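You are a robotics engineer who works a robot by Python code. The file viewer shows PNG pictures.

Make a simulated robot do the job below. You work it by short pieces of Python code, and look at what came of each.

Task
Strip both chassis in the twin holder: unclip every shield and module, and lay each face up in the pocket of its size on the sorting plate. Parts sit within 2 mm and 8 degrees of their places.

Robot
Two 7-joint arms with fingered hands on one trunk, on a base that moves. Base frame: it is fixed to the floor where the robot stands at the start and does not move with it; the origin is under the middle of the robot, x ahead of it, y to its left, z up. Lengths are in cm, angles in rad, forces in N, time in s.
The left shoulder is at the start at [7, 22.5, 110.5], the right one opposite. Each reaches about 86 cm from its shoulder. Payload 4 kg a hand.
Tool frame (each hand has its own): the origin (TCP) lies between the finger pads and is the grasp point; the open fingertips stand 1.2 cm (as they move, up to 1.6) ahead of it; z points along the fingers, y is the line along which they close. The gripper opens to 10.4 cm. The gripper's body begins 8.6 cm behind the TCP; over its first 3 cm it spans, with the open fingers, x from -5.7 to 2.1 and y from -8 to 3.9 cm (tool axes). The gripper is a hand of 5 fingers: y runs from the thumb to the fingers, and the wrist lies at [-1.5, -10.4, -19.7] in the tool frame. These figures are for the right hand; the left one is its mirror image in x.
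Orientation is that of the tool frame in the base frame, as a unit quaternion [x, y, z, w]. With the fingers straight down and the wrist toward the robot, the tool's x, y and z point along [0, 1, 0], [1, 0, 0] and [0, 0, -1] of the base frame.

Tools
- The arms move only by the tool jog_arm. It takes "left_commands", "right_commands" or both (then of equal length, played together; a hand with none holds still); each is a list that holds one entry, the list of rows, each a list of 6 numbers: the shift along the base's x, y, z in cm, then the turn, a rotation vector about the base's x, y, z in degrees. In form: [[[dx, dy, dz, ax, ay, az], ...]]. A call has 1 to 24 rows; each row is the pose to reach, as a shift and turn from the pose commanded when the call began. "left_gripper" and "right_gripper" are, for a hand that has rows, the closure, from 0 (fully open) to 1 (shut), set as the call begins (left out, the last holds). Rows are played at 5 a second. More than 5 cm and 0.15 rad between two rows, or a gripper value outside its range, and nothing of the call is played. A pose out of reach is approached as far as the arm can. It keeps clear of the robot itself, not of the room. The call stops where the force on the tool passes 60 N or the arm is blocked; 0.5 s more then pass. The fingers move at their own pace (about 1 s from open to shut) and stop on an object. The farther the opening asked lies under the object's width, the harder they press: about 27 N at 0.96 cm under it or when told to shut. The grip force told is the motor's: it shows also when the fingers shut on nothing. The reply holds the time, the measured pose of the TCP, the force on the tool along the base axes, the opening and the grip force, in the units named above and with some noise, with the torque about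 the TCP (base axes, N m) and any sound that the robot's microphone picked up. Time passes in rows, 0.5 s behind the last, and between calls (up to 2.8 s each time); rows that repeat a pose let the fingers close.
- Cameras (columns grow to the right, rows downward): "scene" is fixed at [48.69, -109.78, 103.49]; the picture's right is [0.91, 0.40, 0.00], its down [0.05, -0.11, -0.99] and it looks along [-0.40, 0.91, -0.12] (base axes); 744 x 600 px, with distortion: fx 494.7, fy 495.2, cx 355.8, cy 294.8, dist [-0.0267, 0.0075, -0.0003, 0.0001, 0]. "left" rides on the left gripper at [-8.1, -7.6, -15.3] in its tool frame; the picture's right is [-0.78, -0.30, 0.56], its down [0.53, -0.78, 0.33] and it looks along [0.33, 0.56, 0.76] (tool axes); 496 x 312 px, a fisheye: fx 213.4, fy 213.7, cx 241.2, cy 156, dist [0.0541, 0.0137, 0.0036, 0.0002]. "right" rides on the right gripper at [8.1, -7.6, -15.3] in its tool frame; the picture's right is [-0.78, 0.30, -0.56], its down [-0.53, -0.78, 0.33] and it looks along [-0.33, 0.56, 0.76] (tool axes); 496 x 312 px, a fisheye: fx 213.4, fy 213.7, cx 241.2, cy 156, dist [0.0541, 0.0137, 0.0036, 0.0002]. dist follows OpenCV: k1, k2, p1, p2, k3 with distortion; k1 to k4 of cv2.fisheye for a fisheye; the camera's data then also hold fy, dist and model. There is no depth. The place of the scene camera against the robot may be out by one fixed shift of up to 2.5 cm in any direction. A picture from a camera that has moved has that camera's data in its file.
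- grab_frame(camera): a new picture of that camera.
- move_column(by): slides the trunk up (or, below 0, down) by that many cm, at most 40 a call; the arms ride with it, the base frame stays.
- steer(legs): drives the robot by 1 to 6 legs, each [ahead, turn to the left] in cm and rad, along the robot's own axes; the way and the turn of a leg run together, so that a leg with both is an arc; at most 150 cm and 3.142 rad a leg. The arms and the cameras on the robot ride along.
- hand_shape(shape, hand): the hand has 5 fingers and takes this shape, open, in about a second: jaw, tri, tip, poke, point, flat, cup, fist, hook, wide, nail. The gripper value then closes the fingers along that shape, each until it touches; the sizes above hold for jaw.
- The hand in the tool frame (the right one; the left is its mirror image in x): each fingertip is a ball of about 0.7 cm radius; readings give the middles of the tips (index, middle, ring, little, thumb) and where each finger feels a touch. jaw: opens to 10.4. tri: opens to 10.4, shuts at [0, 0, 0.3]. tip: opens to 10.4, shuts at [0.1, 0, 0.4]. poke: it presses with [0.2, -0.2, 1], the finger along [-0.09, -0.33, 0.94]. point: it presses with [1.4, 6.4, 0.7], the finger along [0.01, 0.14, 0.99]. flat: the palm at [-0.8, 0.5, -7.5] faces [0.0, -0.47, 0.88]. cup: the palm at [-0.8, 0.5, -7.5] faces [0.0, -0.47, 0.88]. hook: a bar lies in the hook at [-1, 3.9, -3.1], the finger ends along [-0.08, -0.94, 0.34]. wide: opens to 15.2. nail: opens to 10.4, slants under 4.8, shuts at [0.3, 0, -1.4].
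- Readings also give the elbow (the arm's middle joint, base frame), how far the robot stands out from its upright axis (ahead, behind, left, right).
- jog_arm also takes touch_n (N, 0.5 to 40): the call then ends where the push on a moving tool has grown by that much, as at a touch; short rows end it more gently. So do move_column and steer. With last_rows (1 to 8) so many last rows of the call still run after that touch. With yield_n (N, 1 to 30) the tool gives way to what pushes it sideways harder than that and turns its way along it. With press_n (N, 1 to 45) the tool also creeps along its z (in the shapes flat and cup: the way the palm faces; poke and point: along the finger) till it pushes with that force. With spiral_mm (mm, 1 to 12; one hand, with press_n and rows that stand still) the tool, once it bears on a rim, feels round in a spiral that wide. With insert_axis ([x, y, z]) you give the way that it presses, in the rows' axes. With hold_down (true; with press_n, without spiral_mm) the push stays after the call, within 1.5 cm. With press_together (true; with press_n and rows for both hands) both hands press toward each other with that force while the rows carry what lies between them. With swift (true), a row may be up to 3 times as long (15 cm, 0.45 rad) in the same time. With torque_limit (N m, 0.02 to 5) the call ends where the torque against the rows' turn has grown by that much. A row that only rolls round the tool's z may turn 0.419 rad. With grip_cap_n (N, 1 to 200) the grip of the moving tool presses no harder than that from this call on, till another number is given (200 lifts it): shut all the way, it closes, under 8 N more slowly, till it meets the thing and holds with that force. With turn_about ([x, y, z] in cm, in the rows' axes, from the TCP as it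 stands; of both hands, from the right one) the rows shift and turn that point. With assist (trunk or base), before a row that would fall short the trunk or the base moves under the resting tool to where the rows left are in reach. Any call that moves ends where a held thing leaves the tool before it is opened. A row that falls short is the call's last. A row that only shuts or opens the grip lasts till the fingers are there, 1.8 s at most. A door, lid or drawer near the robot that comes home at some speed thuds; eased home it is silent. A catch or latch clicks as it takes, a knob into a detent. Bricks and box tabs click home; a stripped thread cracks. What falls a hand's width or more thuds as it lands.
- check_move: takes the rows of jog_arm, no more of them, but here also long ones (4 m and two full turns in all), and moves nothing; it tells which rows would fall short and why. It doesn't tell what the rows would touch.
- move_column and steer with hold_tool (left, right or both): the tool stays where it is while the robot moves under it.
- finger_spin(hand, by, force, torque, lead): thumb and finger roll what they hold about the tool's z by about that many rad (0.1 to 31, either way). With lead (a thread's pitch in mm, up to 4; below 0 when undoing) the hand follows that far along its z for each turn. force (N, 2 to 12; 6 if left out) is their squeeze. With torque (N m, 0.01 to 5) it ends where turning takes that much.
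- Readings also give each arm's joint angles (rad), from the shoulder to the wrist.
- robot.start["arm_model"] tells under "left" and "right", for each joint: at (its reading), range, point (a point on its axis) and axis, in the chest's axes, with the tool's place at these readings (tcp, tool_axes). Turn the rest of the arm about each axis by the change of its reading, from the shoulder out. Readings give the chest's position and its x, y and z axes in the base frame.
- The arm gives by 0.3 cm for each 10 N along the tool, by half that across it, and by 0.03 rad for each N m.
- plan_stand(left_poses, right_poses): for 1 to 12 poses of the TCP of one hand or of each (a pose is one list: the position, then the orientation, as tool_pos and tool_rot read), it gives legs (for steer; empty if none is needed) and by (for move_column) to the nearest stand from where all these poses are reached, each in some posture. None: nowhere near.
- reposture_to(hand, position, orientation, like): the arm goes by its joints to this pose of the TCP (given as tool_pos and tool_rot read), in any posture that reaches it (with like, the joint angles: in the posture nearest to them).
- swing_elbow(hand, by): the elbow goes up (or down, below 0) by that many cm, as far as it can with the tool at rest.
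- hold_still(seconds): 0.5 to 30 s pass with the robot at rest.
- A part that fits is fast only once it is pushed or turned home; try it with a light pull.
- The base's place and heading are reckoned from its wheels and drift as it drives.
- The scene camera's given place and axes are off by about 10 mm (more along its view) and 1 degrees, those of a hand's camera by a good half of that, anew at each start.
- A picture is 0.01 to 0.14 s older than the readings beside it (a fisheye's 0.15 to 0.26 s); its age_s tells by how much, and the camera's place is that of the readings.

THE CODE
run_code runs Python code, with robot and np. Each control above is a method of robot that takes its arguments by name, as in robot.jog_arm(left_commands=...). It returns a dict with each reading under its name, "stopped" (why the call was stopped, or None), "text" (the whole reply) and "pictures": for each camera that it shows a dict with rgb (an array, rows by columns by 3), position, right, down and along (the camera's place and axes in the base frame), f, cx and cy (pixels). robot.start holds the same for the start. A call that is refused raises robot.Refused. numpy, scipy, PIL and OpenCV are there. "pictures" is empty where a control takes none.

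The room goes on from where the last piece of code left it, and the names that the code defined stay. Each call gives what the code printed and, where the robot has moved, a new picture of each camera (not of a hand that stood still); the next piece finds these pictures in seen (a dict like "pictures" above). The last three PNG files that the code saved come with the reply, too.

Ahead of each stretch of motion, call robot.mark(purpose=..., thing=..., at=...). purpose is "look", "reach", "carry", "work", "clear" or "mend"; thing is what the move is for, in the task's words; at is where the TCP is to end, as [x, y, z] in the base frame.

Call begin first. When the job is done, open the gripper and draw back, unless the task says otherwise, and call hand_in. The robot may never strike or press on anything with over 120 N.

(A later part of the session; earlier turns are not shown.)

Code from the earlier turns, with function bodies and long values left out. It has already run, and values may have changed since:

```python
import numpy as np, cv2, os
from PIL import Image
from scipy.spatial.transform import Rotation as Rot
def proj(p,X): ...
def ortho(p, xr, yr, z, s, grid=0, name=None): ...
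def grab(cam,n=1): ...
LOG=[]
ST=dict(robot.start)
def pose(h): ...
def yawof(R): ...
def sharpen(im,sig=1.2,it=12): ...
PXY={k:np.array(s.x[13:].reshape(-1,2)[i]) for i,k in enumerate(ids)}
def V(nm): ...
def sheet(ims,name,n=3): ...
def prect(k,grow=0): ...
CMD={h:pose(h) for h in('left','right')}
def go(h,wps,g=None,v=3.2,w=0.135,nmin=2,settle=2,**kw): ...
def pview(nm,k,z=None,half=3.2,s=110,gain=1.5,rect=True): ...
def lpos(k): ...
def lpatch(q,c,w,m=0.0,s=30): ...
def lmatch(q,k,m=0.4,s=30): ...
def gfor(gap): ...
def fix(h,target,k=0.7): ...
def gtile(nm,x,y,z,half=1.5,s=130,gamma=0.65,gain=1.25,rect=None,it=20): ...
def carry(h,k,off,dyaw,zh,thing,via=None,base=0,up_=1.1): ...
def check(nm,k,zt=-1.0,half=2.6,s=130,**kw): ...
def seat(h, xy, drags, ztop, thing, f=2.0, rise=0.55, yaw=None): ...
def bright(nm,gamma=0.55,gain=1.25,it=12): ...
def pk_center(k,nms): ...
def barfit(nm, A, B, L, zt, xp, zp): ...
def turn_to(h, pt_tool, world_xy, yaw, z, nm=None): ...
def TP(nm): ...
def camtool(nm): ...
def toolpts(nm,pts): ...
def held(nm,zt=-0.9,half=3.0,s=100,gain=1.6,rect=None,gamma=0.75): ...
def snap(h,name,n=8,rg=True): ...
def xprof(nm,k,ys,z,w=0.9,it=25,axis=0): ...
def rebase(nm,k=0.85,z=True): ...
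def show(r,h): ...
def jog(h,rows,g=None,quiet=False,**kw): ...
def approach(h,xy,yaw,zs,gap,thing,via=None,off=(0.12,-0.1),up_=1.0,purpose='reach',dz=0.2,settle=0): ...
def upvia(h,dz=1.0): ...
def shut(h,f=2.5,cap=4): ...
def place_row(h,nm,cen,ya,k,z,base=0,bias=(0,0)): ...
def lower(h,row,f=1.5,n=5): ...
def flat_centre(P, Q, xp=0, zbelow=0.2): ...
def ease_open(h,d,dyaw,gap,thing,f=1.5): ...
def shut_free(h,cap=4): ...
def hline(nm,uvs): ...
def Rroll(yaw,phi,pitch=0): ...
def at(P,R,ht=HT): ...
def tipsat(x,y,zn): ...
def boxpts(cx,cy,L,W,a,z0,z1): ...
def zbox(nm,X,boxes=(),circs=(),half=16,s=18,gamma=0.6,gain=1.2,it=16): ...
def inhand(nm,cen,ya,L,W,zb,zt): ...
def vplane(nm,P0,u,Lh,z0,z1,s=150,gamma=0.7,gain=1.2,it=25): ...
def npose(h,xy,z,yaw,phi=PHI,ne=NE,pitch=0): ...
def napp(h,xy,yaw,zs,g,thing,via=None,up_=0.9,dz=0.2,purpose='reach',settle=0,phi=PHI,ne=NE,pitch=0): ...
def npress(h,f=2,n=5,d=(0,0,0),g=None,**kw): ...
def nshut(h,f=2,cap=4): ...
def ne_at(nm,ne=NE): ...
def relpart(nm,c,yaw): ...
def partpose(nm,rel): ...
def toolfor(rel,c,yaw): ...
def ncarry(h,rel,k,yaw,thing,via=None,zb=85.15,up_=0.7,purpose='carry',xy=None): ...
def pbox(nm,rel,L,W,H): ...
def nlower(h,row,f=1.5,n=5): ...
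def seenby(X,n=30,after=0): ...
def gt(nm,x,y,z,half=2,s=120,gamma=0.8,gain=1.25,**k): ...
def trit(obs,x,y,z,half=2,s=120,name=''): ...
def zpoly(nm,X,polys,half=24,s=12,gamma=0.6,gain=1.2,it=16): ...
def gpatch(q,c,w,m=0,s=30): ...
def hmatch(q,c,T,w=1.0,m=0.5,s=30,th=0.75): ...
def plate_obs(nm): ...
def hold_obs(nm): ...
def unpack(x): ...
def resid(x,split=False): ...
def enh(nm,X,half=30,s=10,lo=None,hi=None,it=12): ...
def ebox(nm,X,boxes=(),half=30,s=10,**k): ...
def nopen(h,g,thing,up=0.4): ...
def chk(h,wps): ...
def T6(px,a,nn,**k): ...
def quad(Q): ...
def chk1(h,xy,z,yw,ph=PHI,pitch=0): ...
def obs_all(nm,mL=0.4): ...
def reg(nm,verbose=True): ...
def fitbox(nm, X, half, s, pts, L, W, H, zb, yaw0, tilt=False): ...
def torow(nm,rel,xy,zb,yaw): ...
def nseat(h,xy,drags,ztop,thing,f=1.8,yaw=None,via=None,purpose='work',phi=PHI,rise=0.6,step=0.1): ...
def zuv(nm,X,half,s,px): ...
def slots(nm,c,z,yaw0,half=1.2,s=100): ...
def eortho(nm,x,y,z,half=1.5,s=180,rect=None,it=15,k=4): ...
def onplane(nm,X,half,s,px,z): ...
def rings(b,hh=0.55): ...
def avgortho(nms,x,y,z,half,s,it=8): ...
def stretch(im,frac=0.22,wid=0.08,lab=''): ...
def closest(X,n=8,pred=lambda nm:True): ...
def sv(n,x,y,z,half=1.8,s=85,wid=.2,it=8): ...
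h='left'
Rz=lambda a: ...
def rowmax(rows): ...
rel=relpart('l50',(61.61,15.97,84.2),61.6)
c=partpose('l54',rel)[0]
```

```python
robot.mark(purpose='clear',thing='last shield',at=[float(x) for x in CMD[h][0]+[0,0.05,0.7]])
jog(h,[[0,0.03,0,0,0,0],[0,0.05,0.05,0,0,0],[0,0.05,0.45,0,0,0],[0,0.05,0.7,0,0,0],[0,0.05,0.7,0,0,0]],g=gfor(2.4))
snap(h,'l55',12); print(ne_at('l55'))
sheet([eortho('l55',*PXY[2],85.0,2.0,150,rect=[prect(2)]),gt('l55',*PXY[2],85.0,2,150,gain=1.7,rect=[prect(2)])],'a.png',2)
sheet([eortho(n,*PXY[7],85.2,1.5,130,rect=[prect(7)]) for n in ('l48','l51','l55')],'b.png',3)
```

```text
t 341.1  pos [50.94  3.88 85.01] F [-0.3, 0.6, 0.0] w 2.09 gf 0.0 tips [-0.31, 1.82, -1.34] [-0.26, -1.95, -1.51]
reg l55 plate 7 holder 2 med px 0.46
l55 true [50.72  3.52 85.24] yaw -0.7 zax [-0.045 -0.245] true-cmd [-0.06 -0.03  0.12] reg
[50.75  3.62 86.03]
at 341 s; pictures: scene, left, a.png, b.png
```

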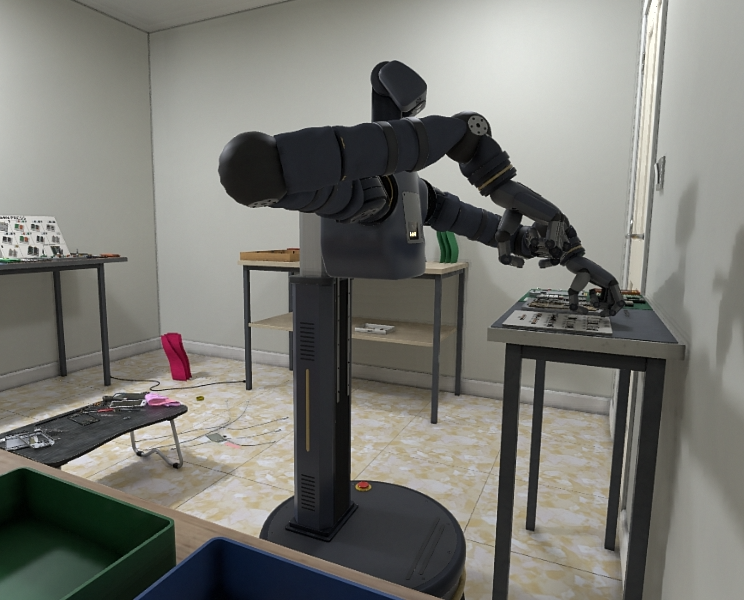

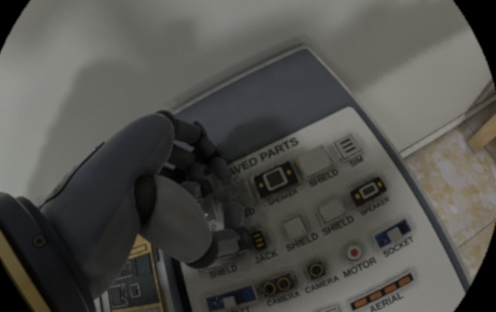

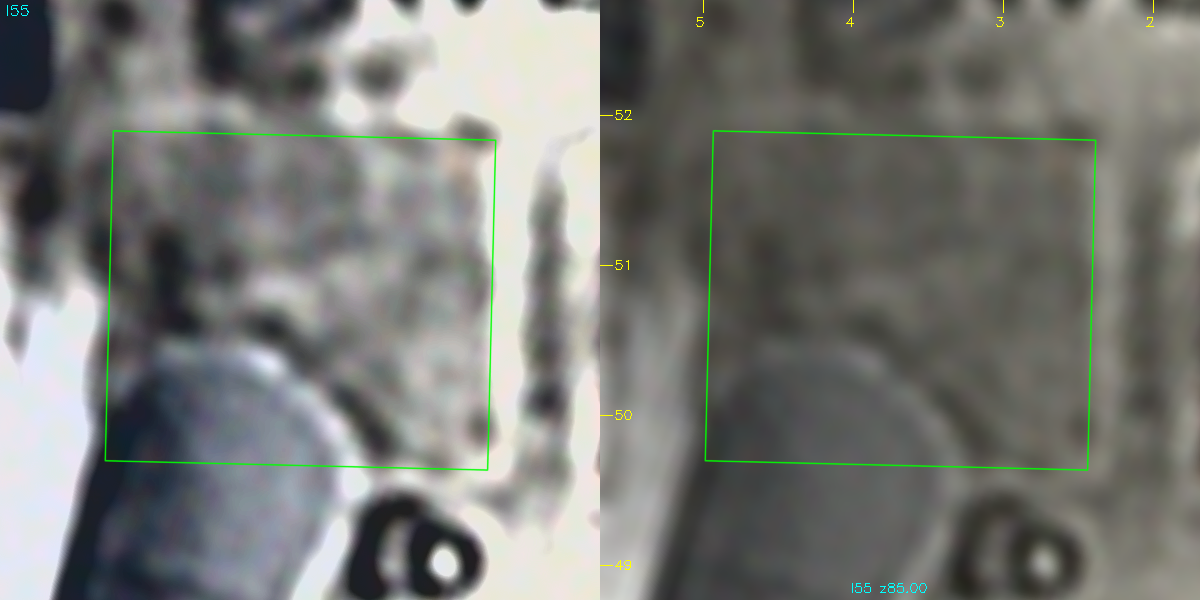

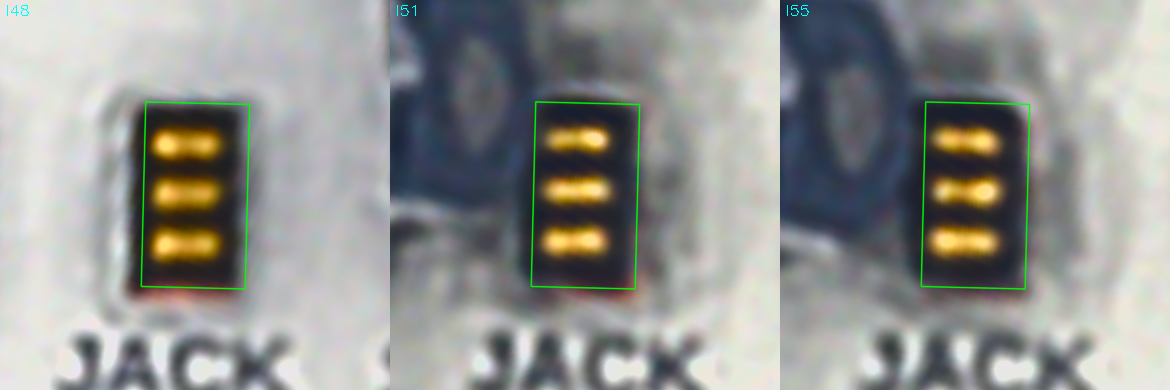

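```python
c=closest([37.1,30.76,84.4],12); print(c)
sheet([gt(e[1],37.1,30.76,84.42,2.0,100,gain=1.3) for e in c[:6]],'a.png',3)
Image.fromarray(ortho(bright(c[0][1],it=15),(29,45),(22,40),84.2,60,1)).save('b.png')
Image.fromarray(ortho(bright('l22',it=15),(29,45),(20,38),84.2,60,1)).save('c.png')
```

```text
[(16.1, 'l16', 78, [380, 252], 0), (16.1, 'l17', 78, [380, 250], 0), (16.8, 'l10', 67, [436, 209], 0), (16.9, 'l15', 78, [378, 251], 0), (17.1, 'l9', 67, [437, 208], 0), (17.3, 'l23', 72, [259, 286], 0), (17.3, 'l24', 72, [259, 285], 0), (17.4, 'r86', 66, [56, 258], 0), (17.4, 'r87', 66, [55, 257], 0), (17.8, 'r85', 66, [57, 260], 0), (18.0, 'l22', 73, [261, 283], 0), (18.0, 'r79', 58, [9, 198], 0)]
at 341 s; pictures: a.png, b.png, c.png
```

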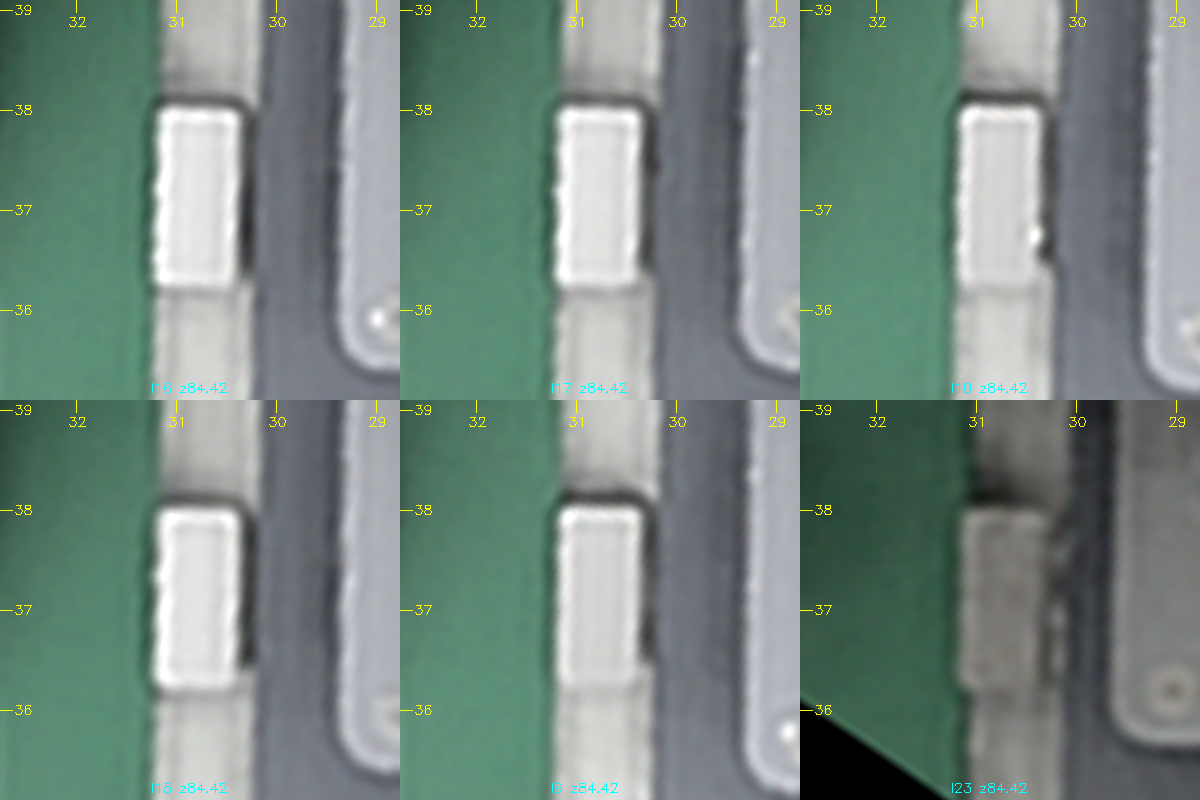

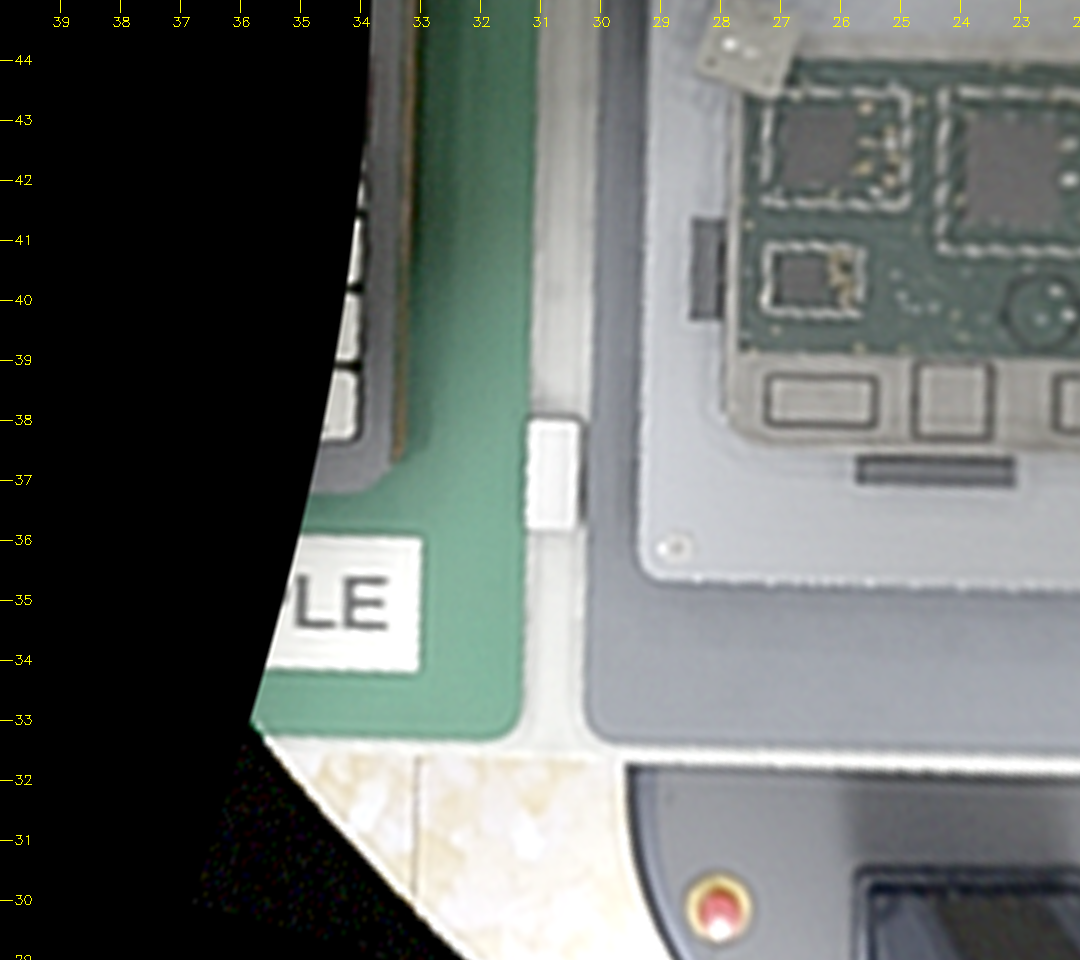

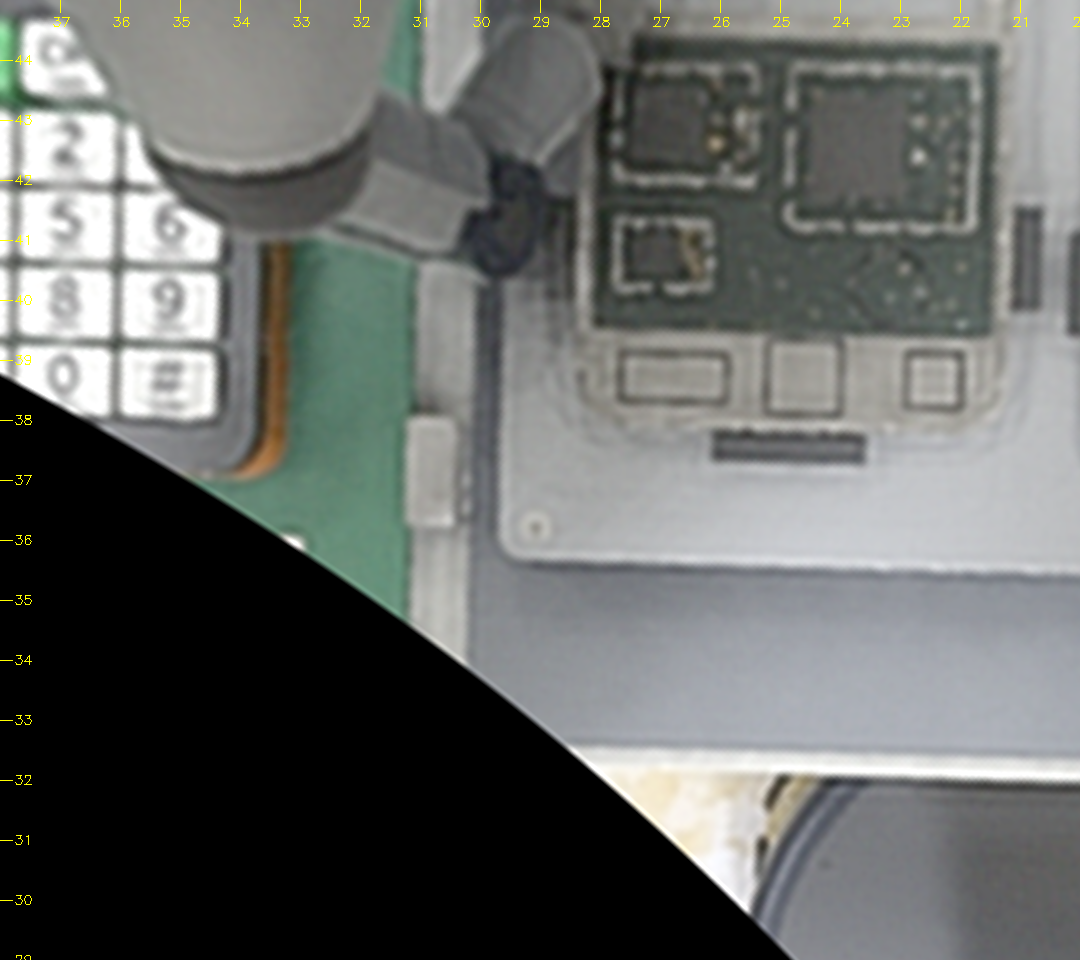

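```python
for n in ['r52','r53','r54','r55','r56','r57','r58']:
    pp,R=TP(n); print(n,pp.round(1),'yaw',round(yawof(R)),'z',R[:,2].round(2),'cam',V(n)['position'].round(1))
pk=npose(h,(37.1,30.76),84.25,-1.4,-25)
def tryp(xy,z,yw,ph):
    tp,tR=npose(h,xy,z,yw,ph)
    t=chk(h,[(pk[0]+[0,0,3],pk[1]),pk,(pk[0]+[0,0,3],pk[1]),(tp+[0,0,2],tR),(tp,tR)])
    cam=tp+tR@np.array([-8.1,-7.6,-15.3]); wr=tp+tR@np.array([1.5,-10.4,-19.7])
    print(xy,yw,ph,'cam',cam.round(1),'wrist',wr.round(1),'->',t.split(h+' fingertips')[0][:170].strip())
for xy,z in [((41.5,25),86.35),((36.3,7.3),85.35),((59,4),84.75),((55.7,20),84.75)]:
    for yw in (0,-30,-60,-90): tryp(xy,z,yw,55)
```

```text
r52 [48.3 -4.3 84.3] yaw 99 z [-0.42 -0.06 -0.91] cam [ 47.9 -12.5 100.2]
r53 [49.3 -3.2 85.5] yaw 99 z [ 0.81  0.12 -0.57] cam [ 34.8 -13.5  86.6]
r54 [49.4 -3.2 84.9] yaw 99 z [ 0.81  0.13 -0.57] cam [ 34.9 -13.6  86.1]
r55 [49.1 -3.3 85. ] yaw 99 z [ 0.81  0.13 -0.58] cam [ 34.5 -13.6  86.1]
r56 [48.3 -3.5 86.1] yaw 99 z [-0.  0. -1.] cam [ 41.4 -12.6  99.9]
r57 [48.8 -3.4 84.6] yaw 99 z [-0. -0. -1.] cam [ 41.9 -12.5  98.4]
r58 [48.  -3.7 84.2] yaw 100 z [-0.  0. -1.] cam [ 41.2 -13.   97.9]
(41.5, 25) 0 55 cam [33.9  8.5 88.1] wrist [31.1 10.4 98.5] -> left hand would fall short: row 4, 5 (row 4: joint 4 at its end (1 is at the shoulder); short by 4.9 cm and 1.03 rad; another posture of the arm reaches the last pose; wi
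(41.5, 25) -30 55 cam [26.7 14.5 88.1] wrist [25.2 17.6 98.5] -> left hand would fall short: row 4, 5 (row 4: joint 4 at its end (1 is at the shoulder); short by 5.0 cm and 1.065 rad; the last pose is in reach with the trunk moved by 5
(41.5, 25) -60 55 cam [23.4 23.3 88.1] wrist [23.7 26.7 98.5] -> left hand would fall short: row 4, 5 (row 4: joint 4 at its end (1 is at the shoulder); short by 4.8 cm and 1.117 rad; the last pose is in reach with the trunk moved by 5
(41.5, 25) -90 55 cam [25.  32.6 88.1] wrist [26.9 35.4 98.5] -> every row is in reach
(36.3, 7.3) 0 55 cam [28.7 -9.2 87.1] wrist [25.9 -7.3 97.5] -> left hand would fall short: row 4, 5 (row 4: joint 4 at its end (1 is at the shoulder); short by 19.7 cm and 1.222 rad; another posture of the arm reaches the last pose;
(36.3, 7.3) -30 55 cam [21.5 -3.2 87.1] wrist [20.  -0.1 97.5] -> left hand would fall short: row 4, 5 (row 4: joint 4 at its end (1 is at the shoulder); short by 19.5 cm and 1.257 rad; another posture of the arm reaches the last pose;
(36.3, 7.3) -60 55 cam [18.2  5.6 87.1] wrist [18.5  9.  97.5] -> left hand would fall short: row 4, 5 (row 4: joint 4 at its end (1 is at the shoulder); short by 19.4 cm and 1.414 rad; the last pose is in reach with the trunk moved by
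(36.3, 7.3) -90 55 cam [19.8 14.9 87.1] wrist [21.7 17.7 97.5] -> left hand would fall short: row 4, 5 (row 4: joint 4 at its end (1 is at the shoulder); short by 18.8 cm and 1.588 rad; the last pose is in reach with the trunk moved by
(59, 4) 0 55 cam [ 51.4 -12.5  86.5] wrist [ 48.6 -10.6  96.9] -> every row is in reach
(59, 4) -30 55 cam [44.2 -6.5 86.5] wrist [42.7 -3.4 96.9] -> every row is in reach
(59, 4) -60 55 cam [40.9  2.3 86.5] wrist [41.2  5.7 96.9] -> every row is in reach
(59, 4) -90 55 cam [42.5 11.6 86.5] wrist [44.4 14.4 96.9] -> every row is in reach
(55.7, 20) 0 55 cam [48.1  3.5 86.5] wrist [45.3  5.4 96.9] -> every row is in reach
(55.7, 20) -30 55 cam [40.9  9.5 86.5] wrist [39.4 12.6 96.9] -> every row is in reach
(55.7, 20) -60 55 cam [37.6 18.3 86.5] wrist [37.9 21.7 96.9] -> every row is in reach
(55.7, 20) -90 55 cam [39.2 27.6 86.5] wrist [41.1 30.4 96.9] -> every row is in reach
at 341 s; pictures: scene
```

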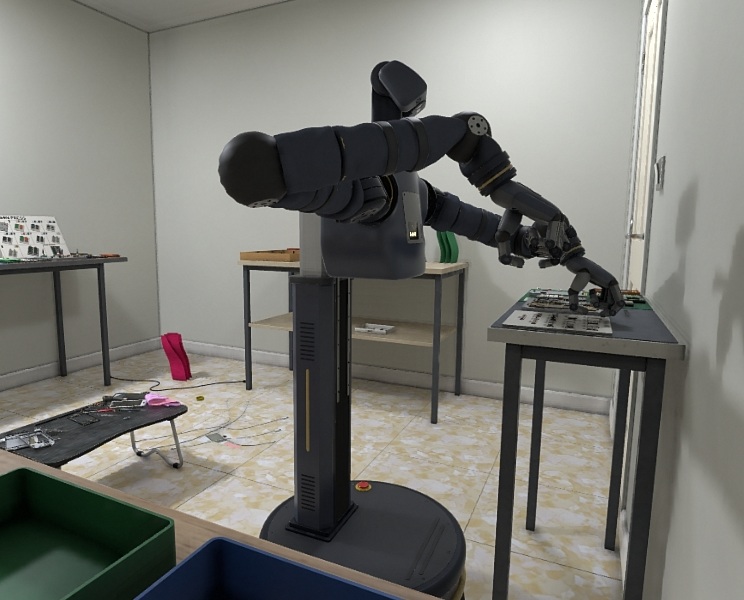

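```python
p=grab('scene',8)
pr,Rr=pose('right'); ft=np.array(ST['right_fingertips'])
def crop(p,X,half,s):
    uv0=proj(p,X); t=(np.arange(2*half*s)+.5)/s-half; U,W=np.meshgrid(uv0[0]+t,uv0[1]+t)
    im=cv2.remap(sharpen(p['rgb'],1.0,6).astype(np.float32)/255,U.astype(np.float32),W.astype(np.float32),cv2.INTER_CUBIC)
    return (np.clip(np.clip(im,0,1)**0.5*1.3,0,1)*255).astype(np.uint8),uv0
im,uv0=crop(p,pr+Rr@[0,0,-5],60,5)
for q in list(ft)+[[0,y,z] for y in(-4,0,4) for z in(0,-2,-4,-6)]:
    u=(proj(p,pr+Rr@np.array(q))-uv0+60)*5; cv2.circle(im,(int(u[0]),int(u[1])),3,(255,0,0) if any((q==f).all() for f in ft) else (0,255,0),-1)
pl,Rl=pose('left'); ftl=np.array(ST['left_fingertips'])
im2,uv0=crop(p,pl+Rl@[0,0,-5],50,6)
for q in list(ftl)+[[0,y,z] for y in(-4,0,4) for z in(0,-2,-4,-6)]:
    u=(proj(p,pl+Rl@np.array(q))-uv0+50)*6; cv2.circle(im2,(int(u[0]),int(u[1])),3,(255,0,0) if any((q==f).all() for f in ftl) else (0,255,0),-1)
Image.fromarray(np.hstack([im,im2])).save('a.png'); print(ft,ftl)
sheet([held(n,z,6,50,gain=2.0) for n,z in (('l46',-4.5),('l45',-5.5))],'b.png',2)
print([ (round(e['left_tool_pos'][0],1), e['stands out'][0]) for e in LOG[-8:] if 'stands out' in e])
print(closest([38,33.5,85.5],8))
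```

```text
[[ 0.33  1.72 -1.39]
 [-0.75 -0.41 -4.78]
 [-2.48 -0.71 -5.63]
 [-3.64 -0.75 -6.18]
 [ 0.24 -1.77 -1.57]] [[-0.31  1.82 -1.34]
 [ 0.78 -0.31 -4.76]
 [ 2.49 -0.74 -5.59]
 [ 3.6  -0.69 -6.39]
 [-0.26 -1.95 -1.51]]
[(61.8, 64.6), (61.6, 64.6), (61.6, 64.5), (50.8, 56.8), (50.8, 56.8), (50.7, 56.8), (50.8, 56.8), (50.9, 57.0)]
[(15.1, 'l17', 75, [377, 297], 0), (15.2, 'l16', 75, [378, 298], 0), (15.7, 'l10', 67, [447, 254], 0), (15.9, 'l15', 76, [376, 295], 0), (15.9, 'l9', 67, [448, 253], 0), (17.4, 'l23', 62, [220, 299], 0), (17.4, 'l24', 62, [219, 298], 0), (17.8, 'r86', 56, [9, 253], 0)]
at 341 s; pictures: a.png, b.png
```

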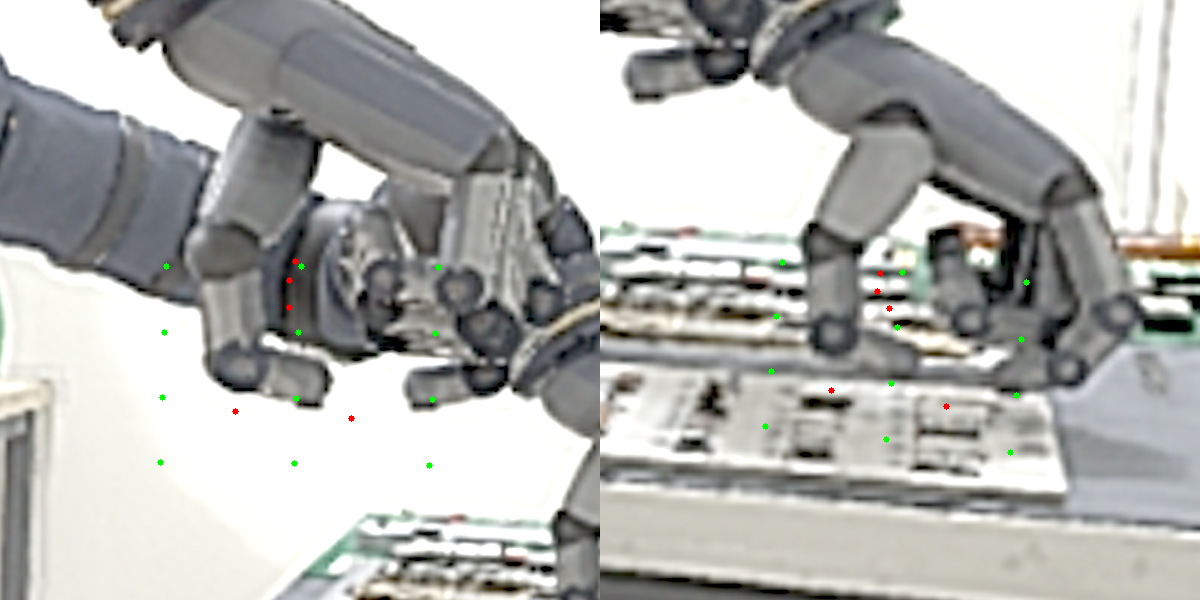

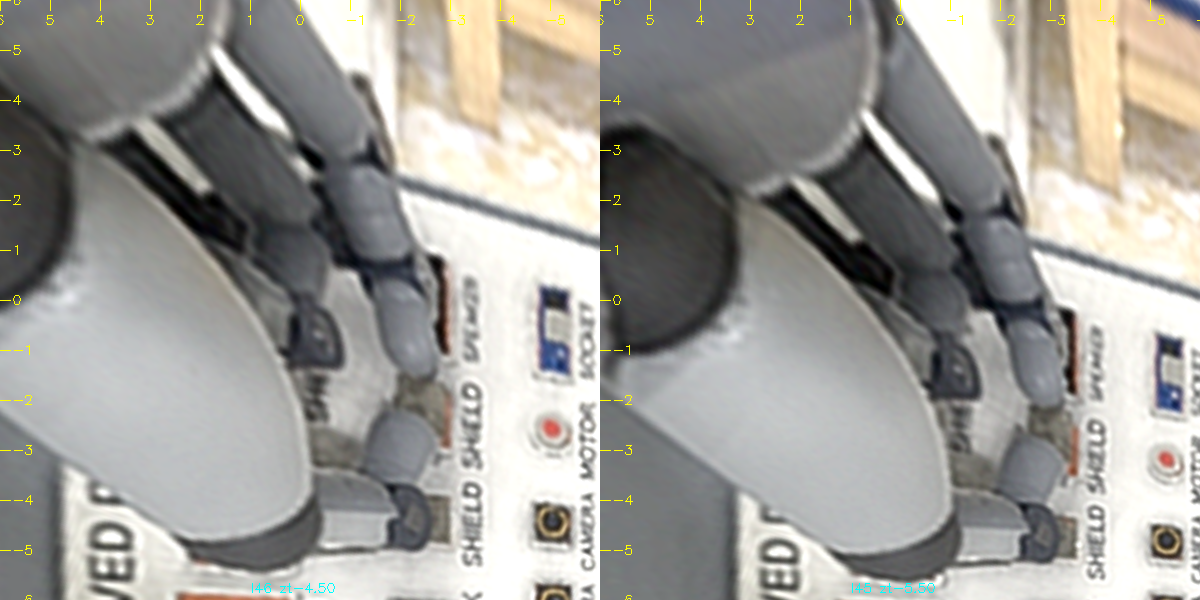

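```python
for n in ['l16','l9','l22','l23','r86','r79']: print(n,V(n)['position'].round(1))
sheet([gt(n,39.5,33.3,85.2,2.5,80,gain=1.3) for n in ['l16','l9','l22','l23','r86','r85']],'a.png',3)
Image.fromarray(np.hstack([ortho(bright(n,it=10),(44,69),(-16,8),84.0,26,2) for n in ('l55','l40')])).save('b.png')
```

```text
l16 [ 40.4  30.6 100.2]
l9 [ 43.7  31.2 100.2]
l22 [ 36.2  25.7 101.7]
l23 [ 36.3  25.7 101. ]
r86 [ 34.8  24.2 100.4]
r79 [36.  21.5 99.8]
at 341 s; pictures: a.png, b.png
```

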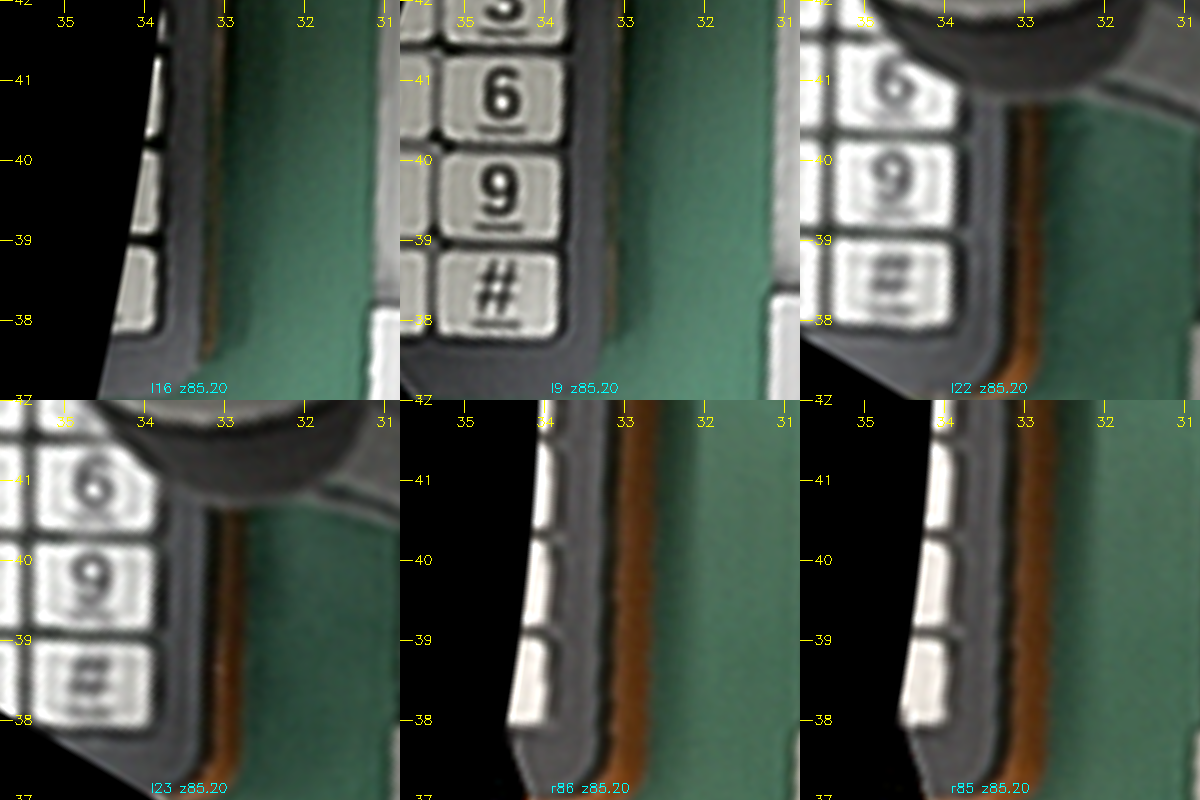

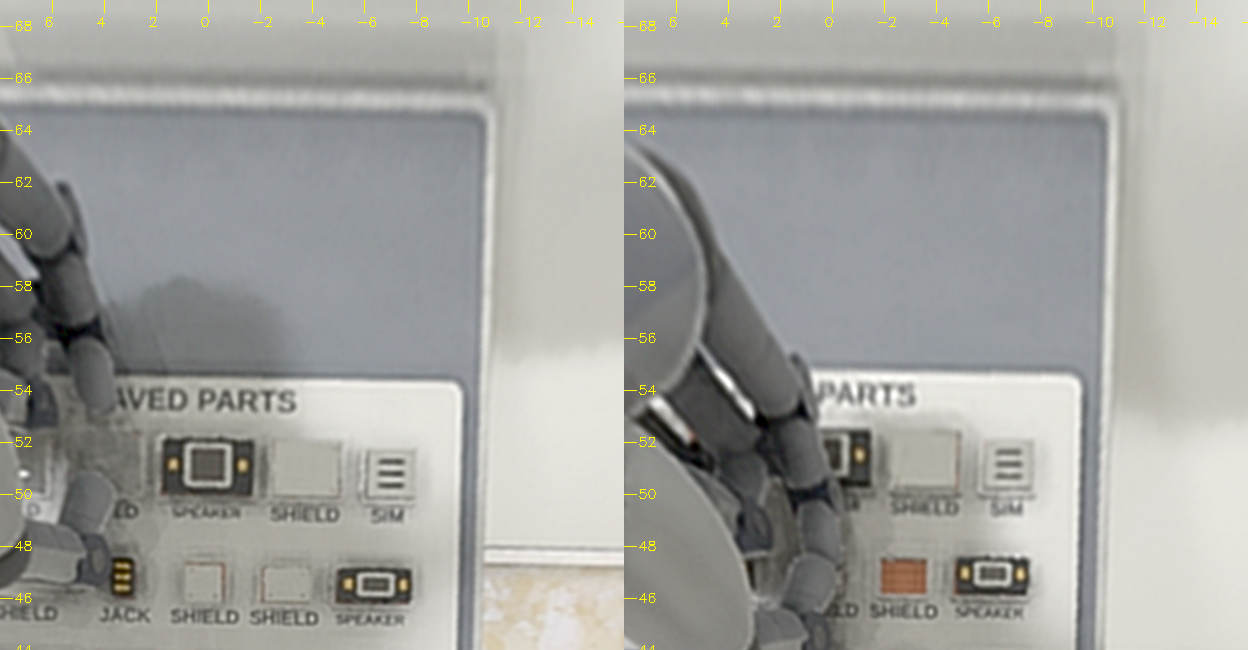

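```python
p0,R0=CMD[h]
tp,tR=npose(h,(37.22,30.9),85.0,-1.4,-19)
robot.mark(purpose='reach',thing='bar motor',at=[float(x) for x in tp-[0,0,0.8]])
r=go(h,[(p0+[-0.5,1.0,2.2],R0,1.8),(np.array([39.0,27.5,87.6]),tR),(tp+[0.1,-0.1,1.7],tR,1.8),(tp,tR,0.8)],g=gfor(2.15))
snap(h,'l56',12); print(ne_at('l56'))
sheet([gt('l56',37.1,30.76,84.42,2.0,150,gain=1.6),eortho('l56',37.1,30.76,84.42,2.0,150,rect=[(37.13,30.76,1.7,0.76,-1.4)])],'a.png',2)
```

```text
t 344.6  pos [37.26 31.   84.06] F [-0.02, -0.21, 0.1] w 1.9 gf 0.1 tips [-0.27, 1.6, -1.43] [-0.34, -1.8, -1.59]
reg l56 plate 9 holder 6 med px 0.52
l56 true [37.25 30.78 84.1 ] yaw -1.0 zax [-0.003 -0.325] true-cmd [ 0.03  0.05 -0.12] reg
[37.25 30.94 84.88]
at 345 s; pictures: scene, left, a.png
```

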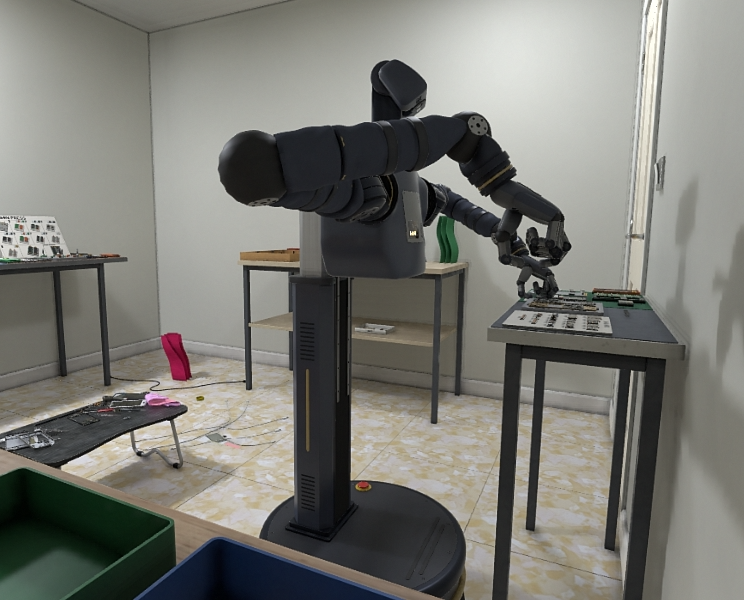

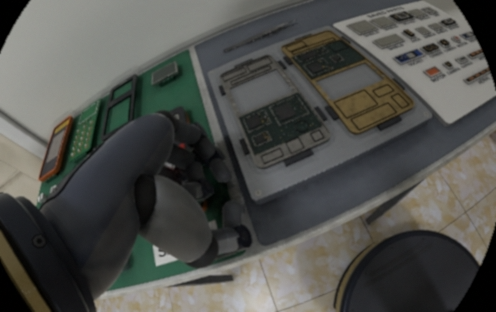

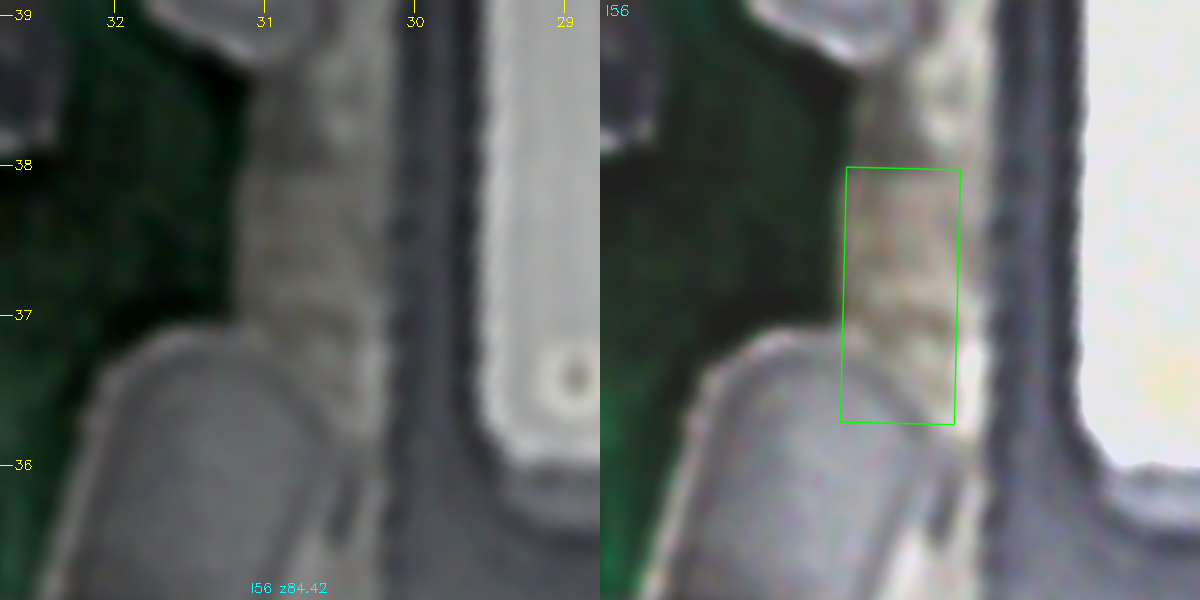

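```python
jog(h,[[-0.02,-0.03,-0.28,0,0,0],[-0.03,-0.04,-0.48,0,0,0]],touch_n=2.5)
r=npress(h,1.5,4)
snap(h,'l57',12); print(ne_at('l57'))
sheet([gt('l57',37.1,30.76,84.42,2.0,150,gain=1.8),eortho('l57',37.1,30.76,84.42,2.0,150,rect=[(37.13,30.76,1.7,0.76,-1.4)])],'a.png',2)
```

```text
t 345.7 STOP: stopped in row 2 (left hand): the force on the tool changed by as much as was asked; the commanded pose now lies on the row's line, as far along as the tool got pos [37.24 31.05 83.95] F [-0.2, 0.3, 0.2] w 1.87 gf 0.0 tips [-0.27, 1.6, -1.43] [-0.34, -1.8, -1.59]
   touch [(2, [3.24, 2.52, -2.85])] world [[39.82, 34.99, 85.61]]
    {'stopped in row 2 (left hand)': "the force on the tool changed by as much as was asked; the commanded pose now lies on the row's line, as far along as the tool got"}
t 346.7  pos [37.26 31.05 83.94] F [0.2, 0.28, 1.18] w 1.87 gf 0.1 tips [-0.27, 1.6, -1.43] [-0.34, -1.8, -1.59]
   touch [(2, [3.26, 2.43, -2.78])] world [[39.75, 34.99, 85.53]]
reg l57 plate 16 holder 7 med px 0.66
l57 true [37.29 30.74 83.88] yaw -1.1 zax [-0.003 -0.324] true-cmd [ 0.05 -0.31 -0.02] reg
[37.29 30.9  84.66]
at 347 s; pictures: scene, a.png
```

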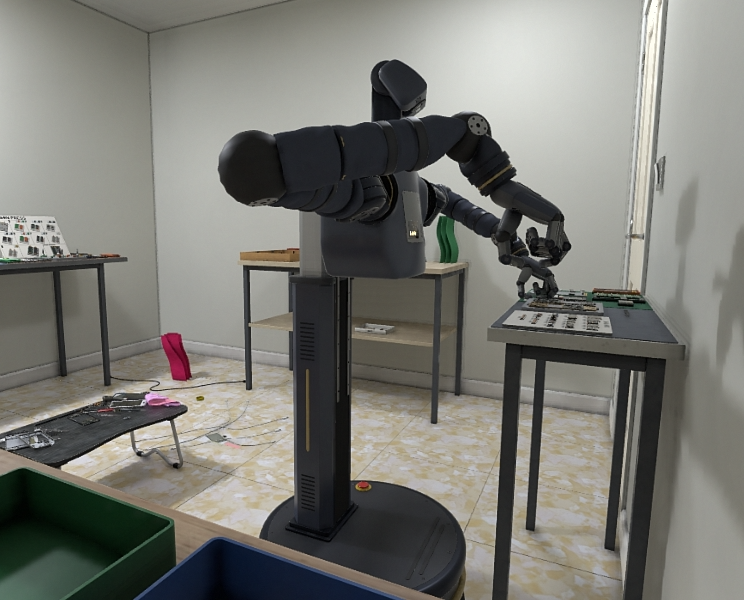

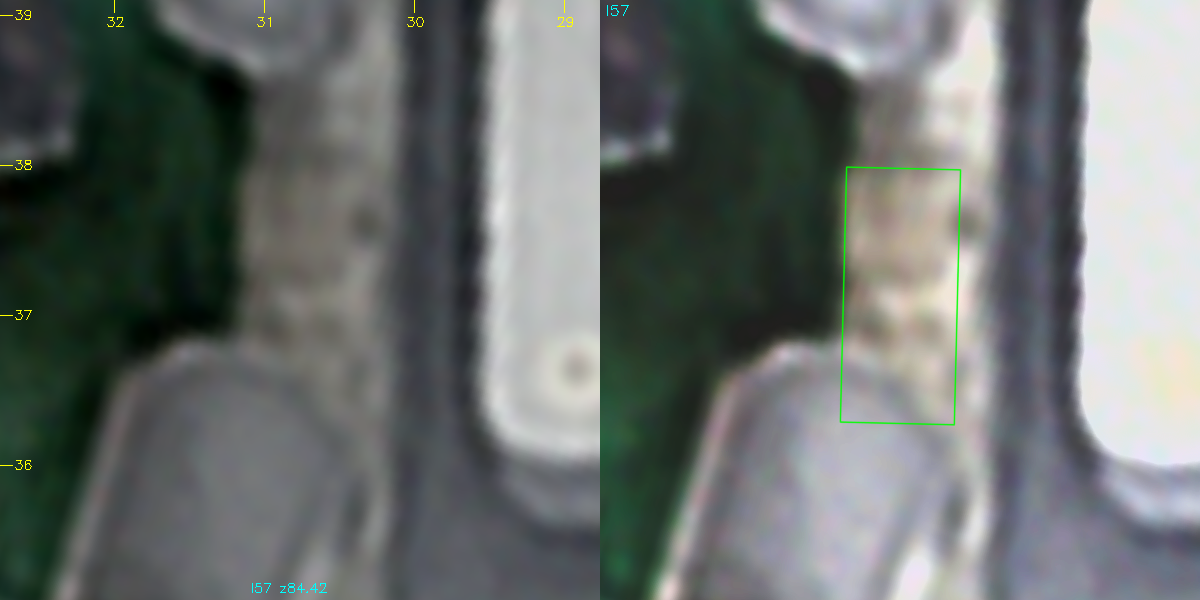

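```python
p0,R0=CMD[h]; v=R0@np.array([-0.1,0,-0.79]); Rn=Rroll(-1.4,10,-3); dR=Rn@Rroll(-1.4,19).T
rv=np.degrees(Rot.from_matrix(dR).as_rotvec()); d=v-dR@v
jog(h,[np.r_[d*0.5+[-0.03,0,0.05],rv*0.5],np.r_[d+[-0.06,0,-0.05],rv],np.r_[d+[-0.06,0,-0.26],rv]])
r=npress(h,1.5,4)
snap(h,'l58',12); print(ne_at('l58'))
sheet([gt('l58',37.1,30.76,84.42,2.0,150,gain=1.8),eortho('l58',37.1,30.76,84.42,2.0,150,rect=[(37.13,30.76,1.7,0.76,-1.4)])],'a.png',2)
```

```text
t 347.6  pos [37.21 31.08 83.49] F [-0.6, -0.3, 0.2] w 1.87 gf 0.1 tips [-0.27, 1.6, -1.43] [-0.34, -1.8, -1.59]
t 348.6  pos [37.23 31.18 83.42] F [-0.13, -0.23, 0.37] w 1.87 gf 0.0 tips [-0.27, 1.6, -1.43] [-0.34, -1.8, -1.59]
   touch [(4, [0.23, -1.69, -0.89])] world [[35.5, 31.6, 84.16]]
reg l58 plate 7 holder 6 med px 0.48
l58 true [37.26 30.86 83.4 ] yaw -1.2 zax [ 0.051 -0.176] true-cmd [ 0.03 -0.31 -0.02] reg
[37.21 30.9  84.19]
at 349 s; pictures: scene, left, a.png
```

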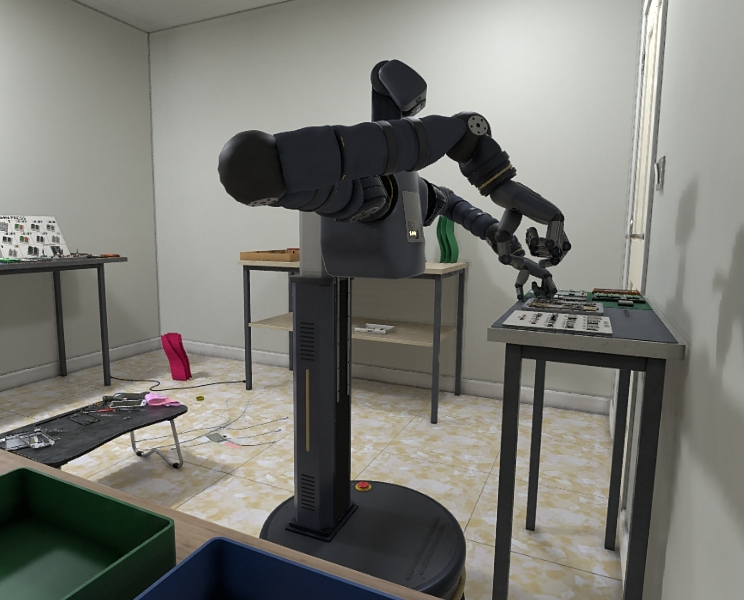

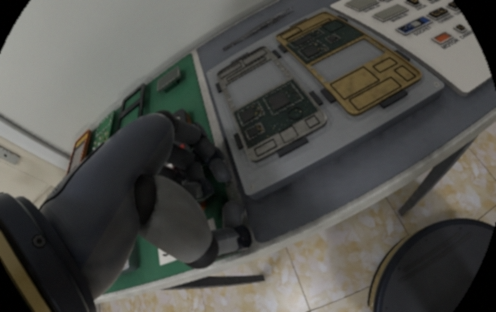

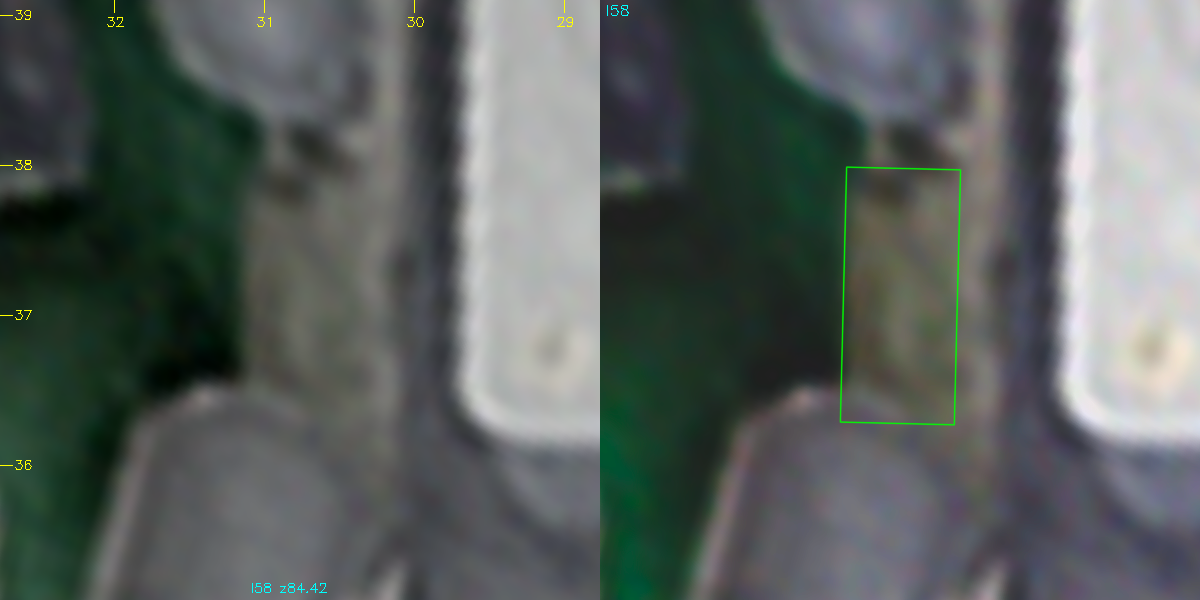

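```python
print(nshut(h,1.2,5))
snap(h,'l59',12); print(ne_at('l59'))
sheet([gt('l59',37.1,30.76,84.42,2.0,150,gain=1.8),eortho('l59',37.1,30.76,84.42,2.0,150,rect=[(37.13,30.76,1.7,0.76,-1.4)])],'a.png',2)
rel=relpart('l59',(37.13,30.76,84.21),-1.4); print(rel[0].round(2))
pc=CMD[h]
for xy,yw,ph in [((59.7,-0.8),-8,66),((59.7,-0.8),-15,66),((59.7,-0.8),-8,70)]:
    tp,tR=npose(h,xy,84.9,yw,ph,pitch=-3)
    t=chk(h,[(pc[0]+[0,0,4],pc[1]),(np.array([52,12,89.]),Rroll(-4,-15)),(tp+[0,0,2],tR),(tp,tR)])
    print(xy,yw,ph,'cam',(tp+tR@np.array([-8.1,-7.6,-15.3])).round(1),'wrist',(tp+tR@np.array([1.5,-10.4,-19.7])).round(1),t.split(h+' fingertips')[0][:250].strip())
```

```text
t 350.0  pos [37.23 31.18 83.42] F [0.16, -0.26, 1.09] w 1.24 gf 2.9 tips [-0.32, 1.34, -1.38] [-0.4, -1.46, -1.43]
   touch [(0, [0.1, 0.8, -0.81]), (4, [0.1, -0.93, -0.75])] world [[37.99, 31.4, 84.24], [36.27, 31.43, 84.09]]
True
reg l59 plate 7 holder 6 med px 0.48
l59 true [37.23 30.85 83.36] yaw -1.2 zax [ 0.05  -0.176] true-cmd [ 0.01 -0.32 -0.02] reg
[37.19 30.89 84.15]
[-0.24 -0.05 -0.82]
(59.7, -0.8) -8 66 cam [ 50.  -16.1  83.1] wrist [ 46.6 -15.8  93.5] every row is in reach
(59.7, -0.8) -15 66 cam [ 48.2 -14.8  83.1] wrist [ 44.9 -14.   93.5] every row is in reach
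(59.7, -0.8) -8 70 cam [ 50. -16.  82.] wrist [ 46.6 -16.4  92.3] every row is in reach
at 350 s; pictures: scene, left, a.png
```

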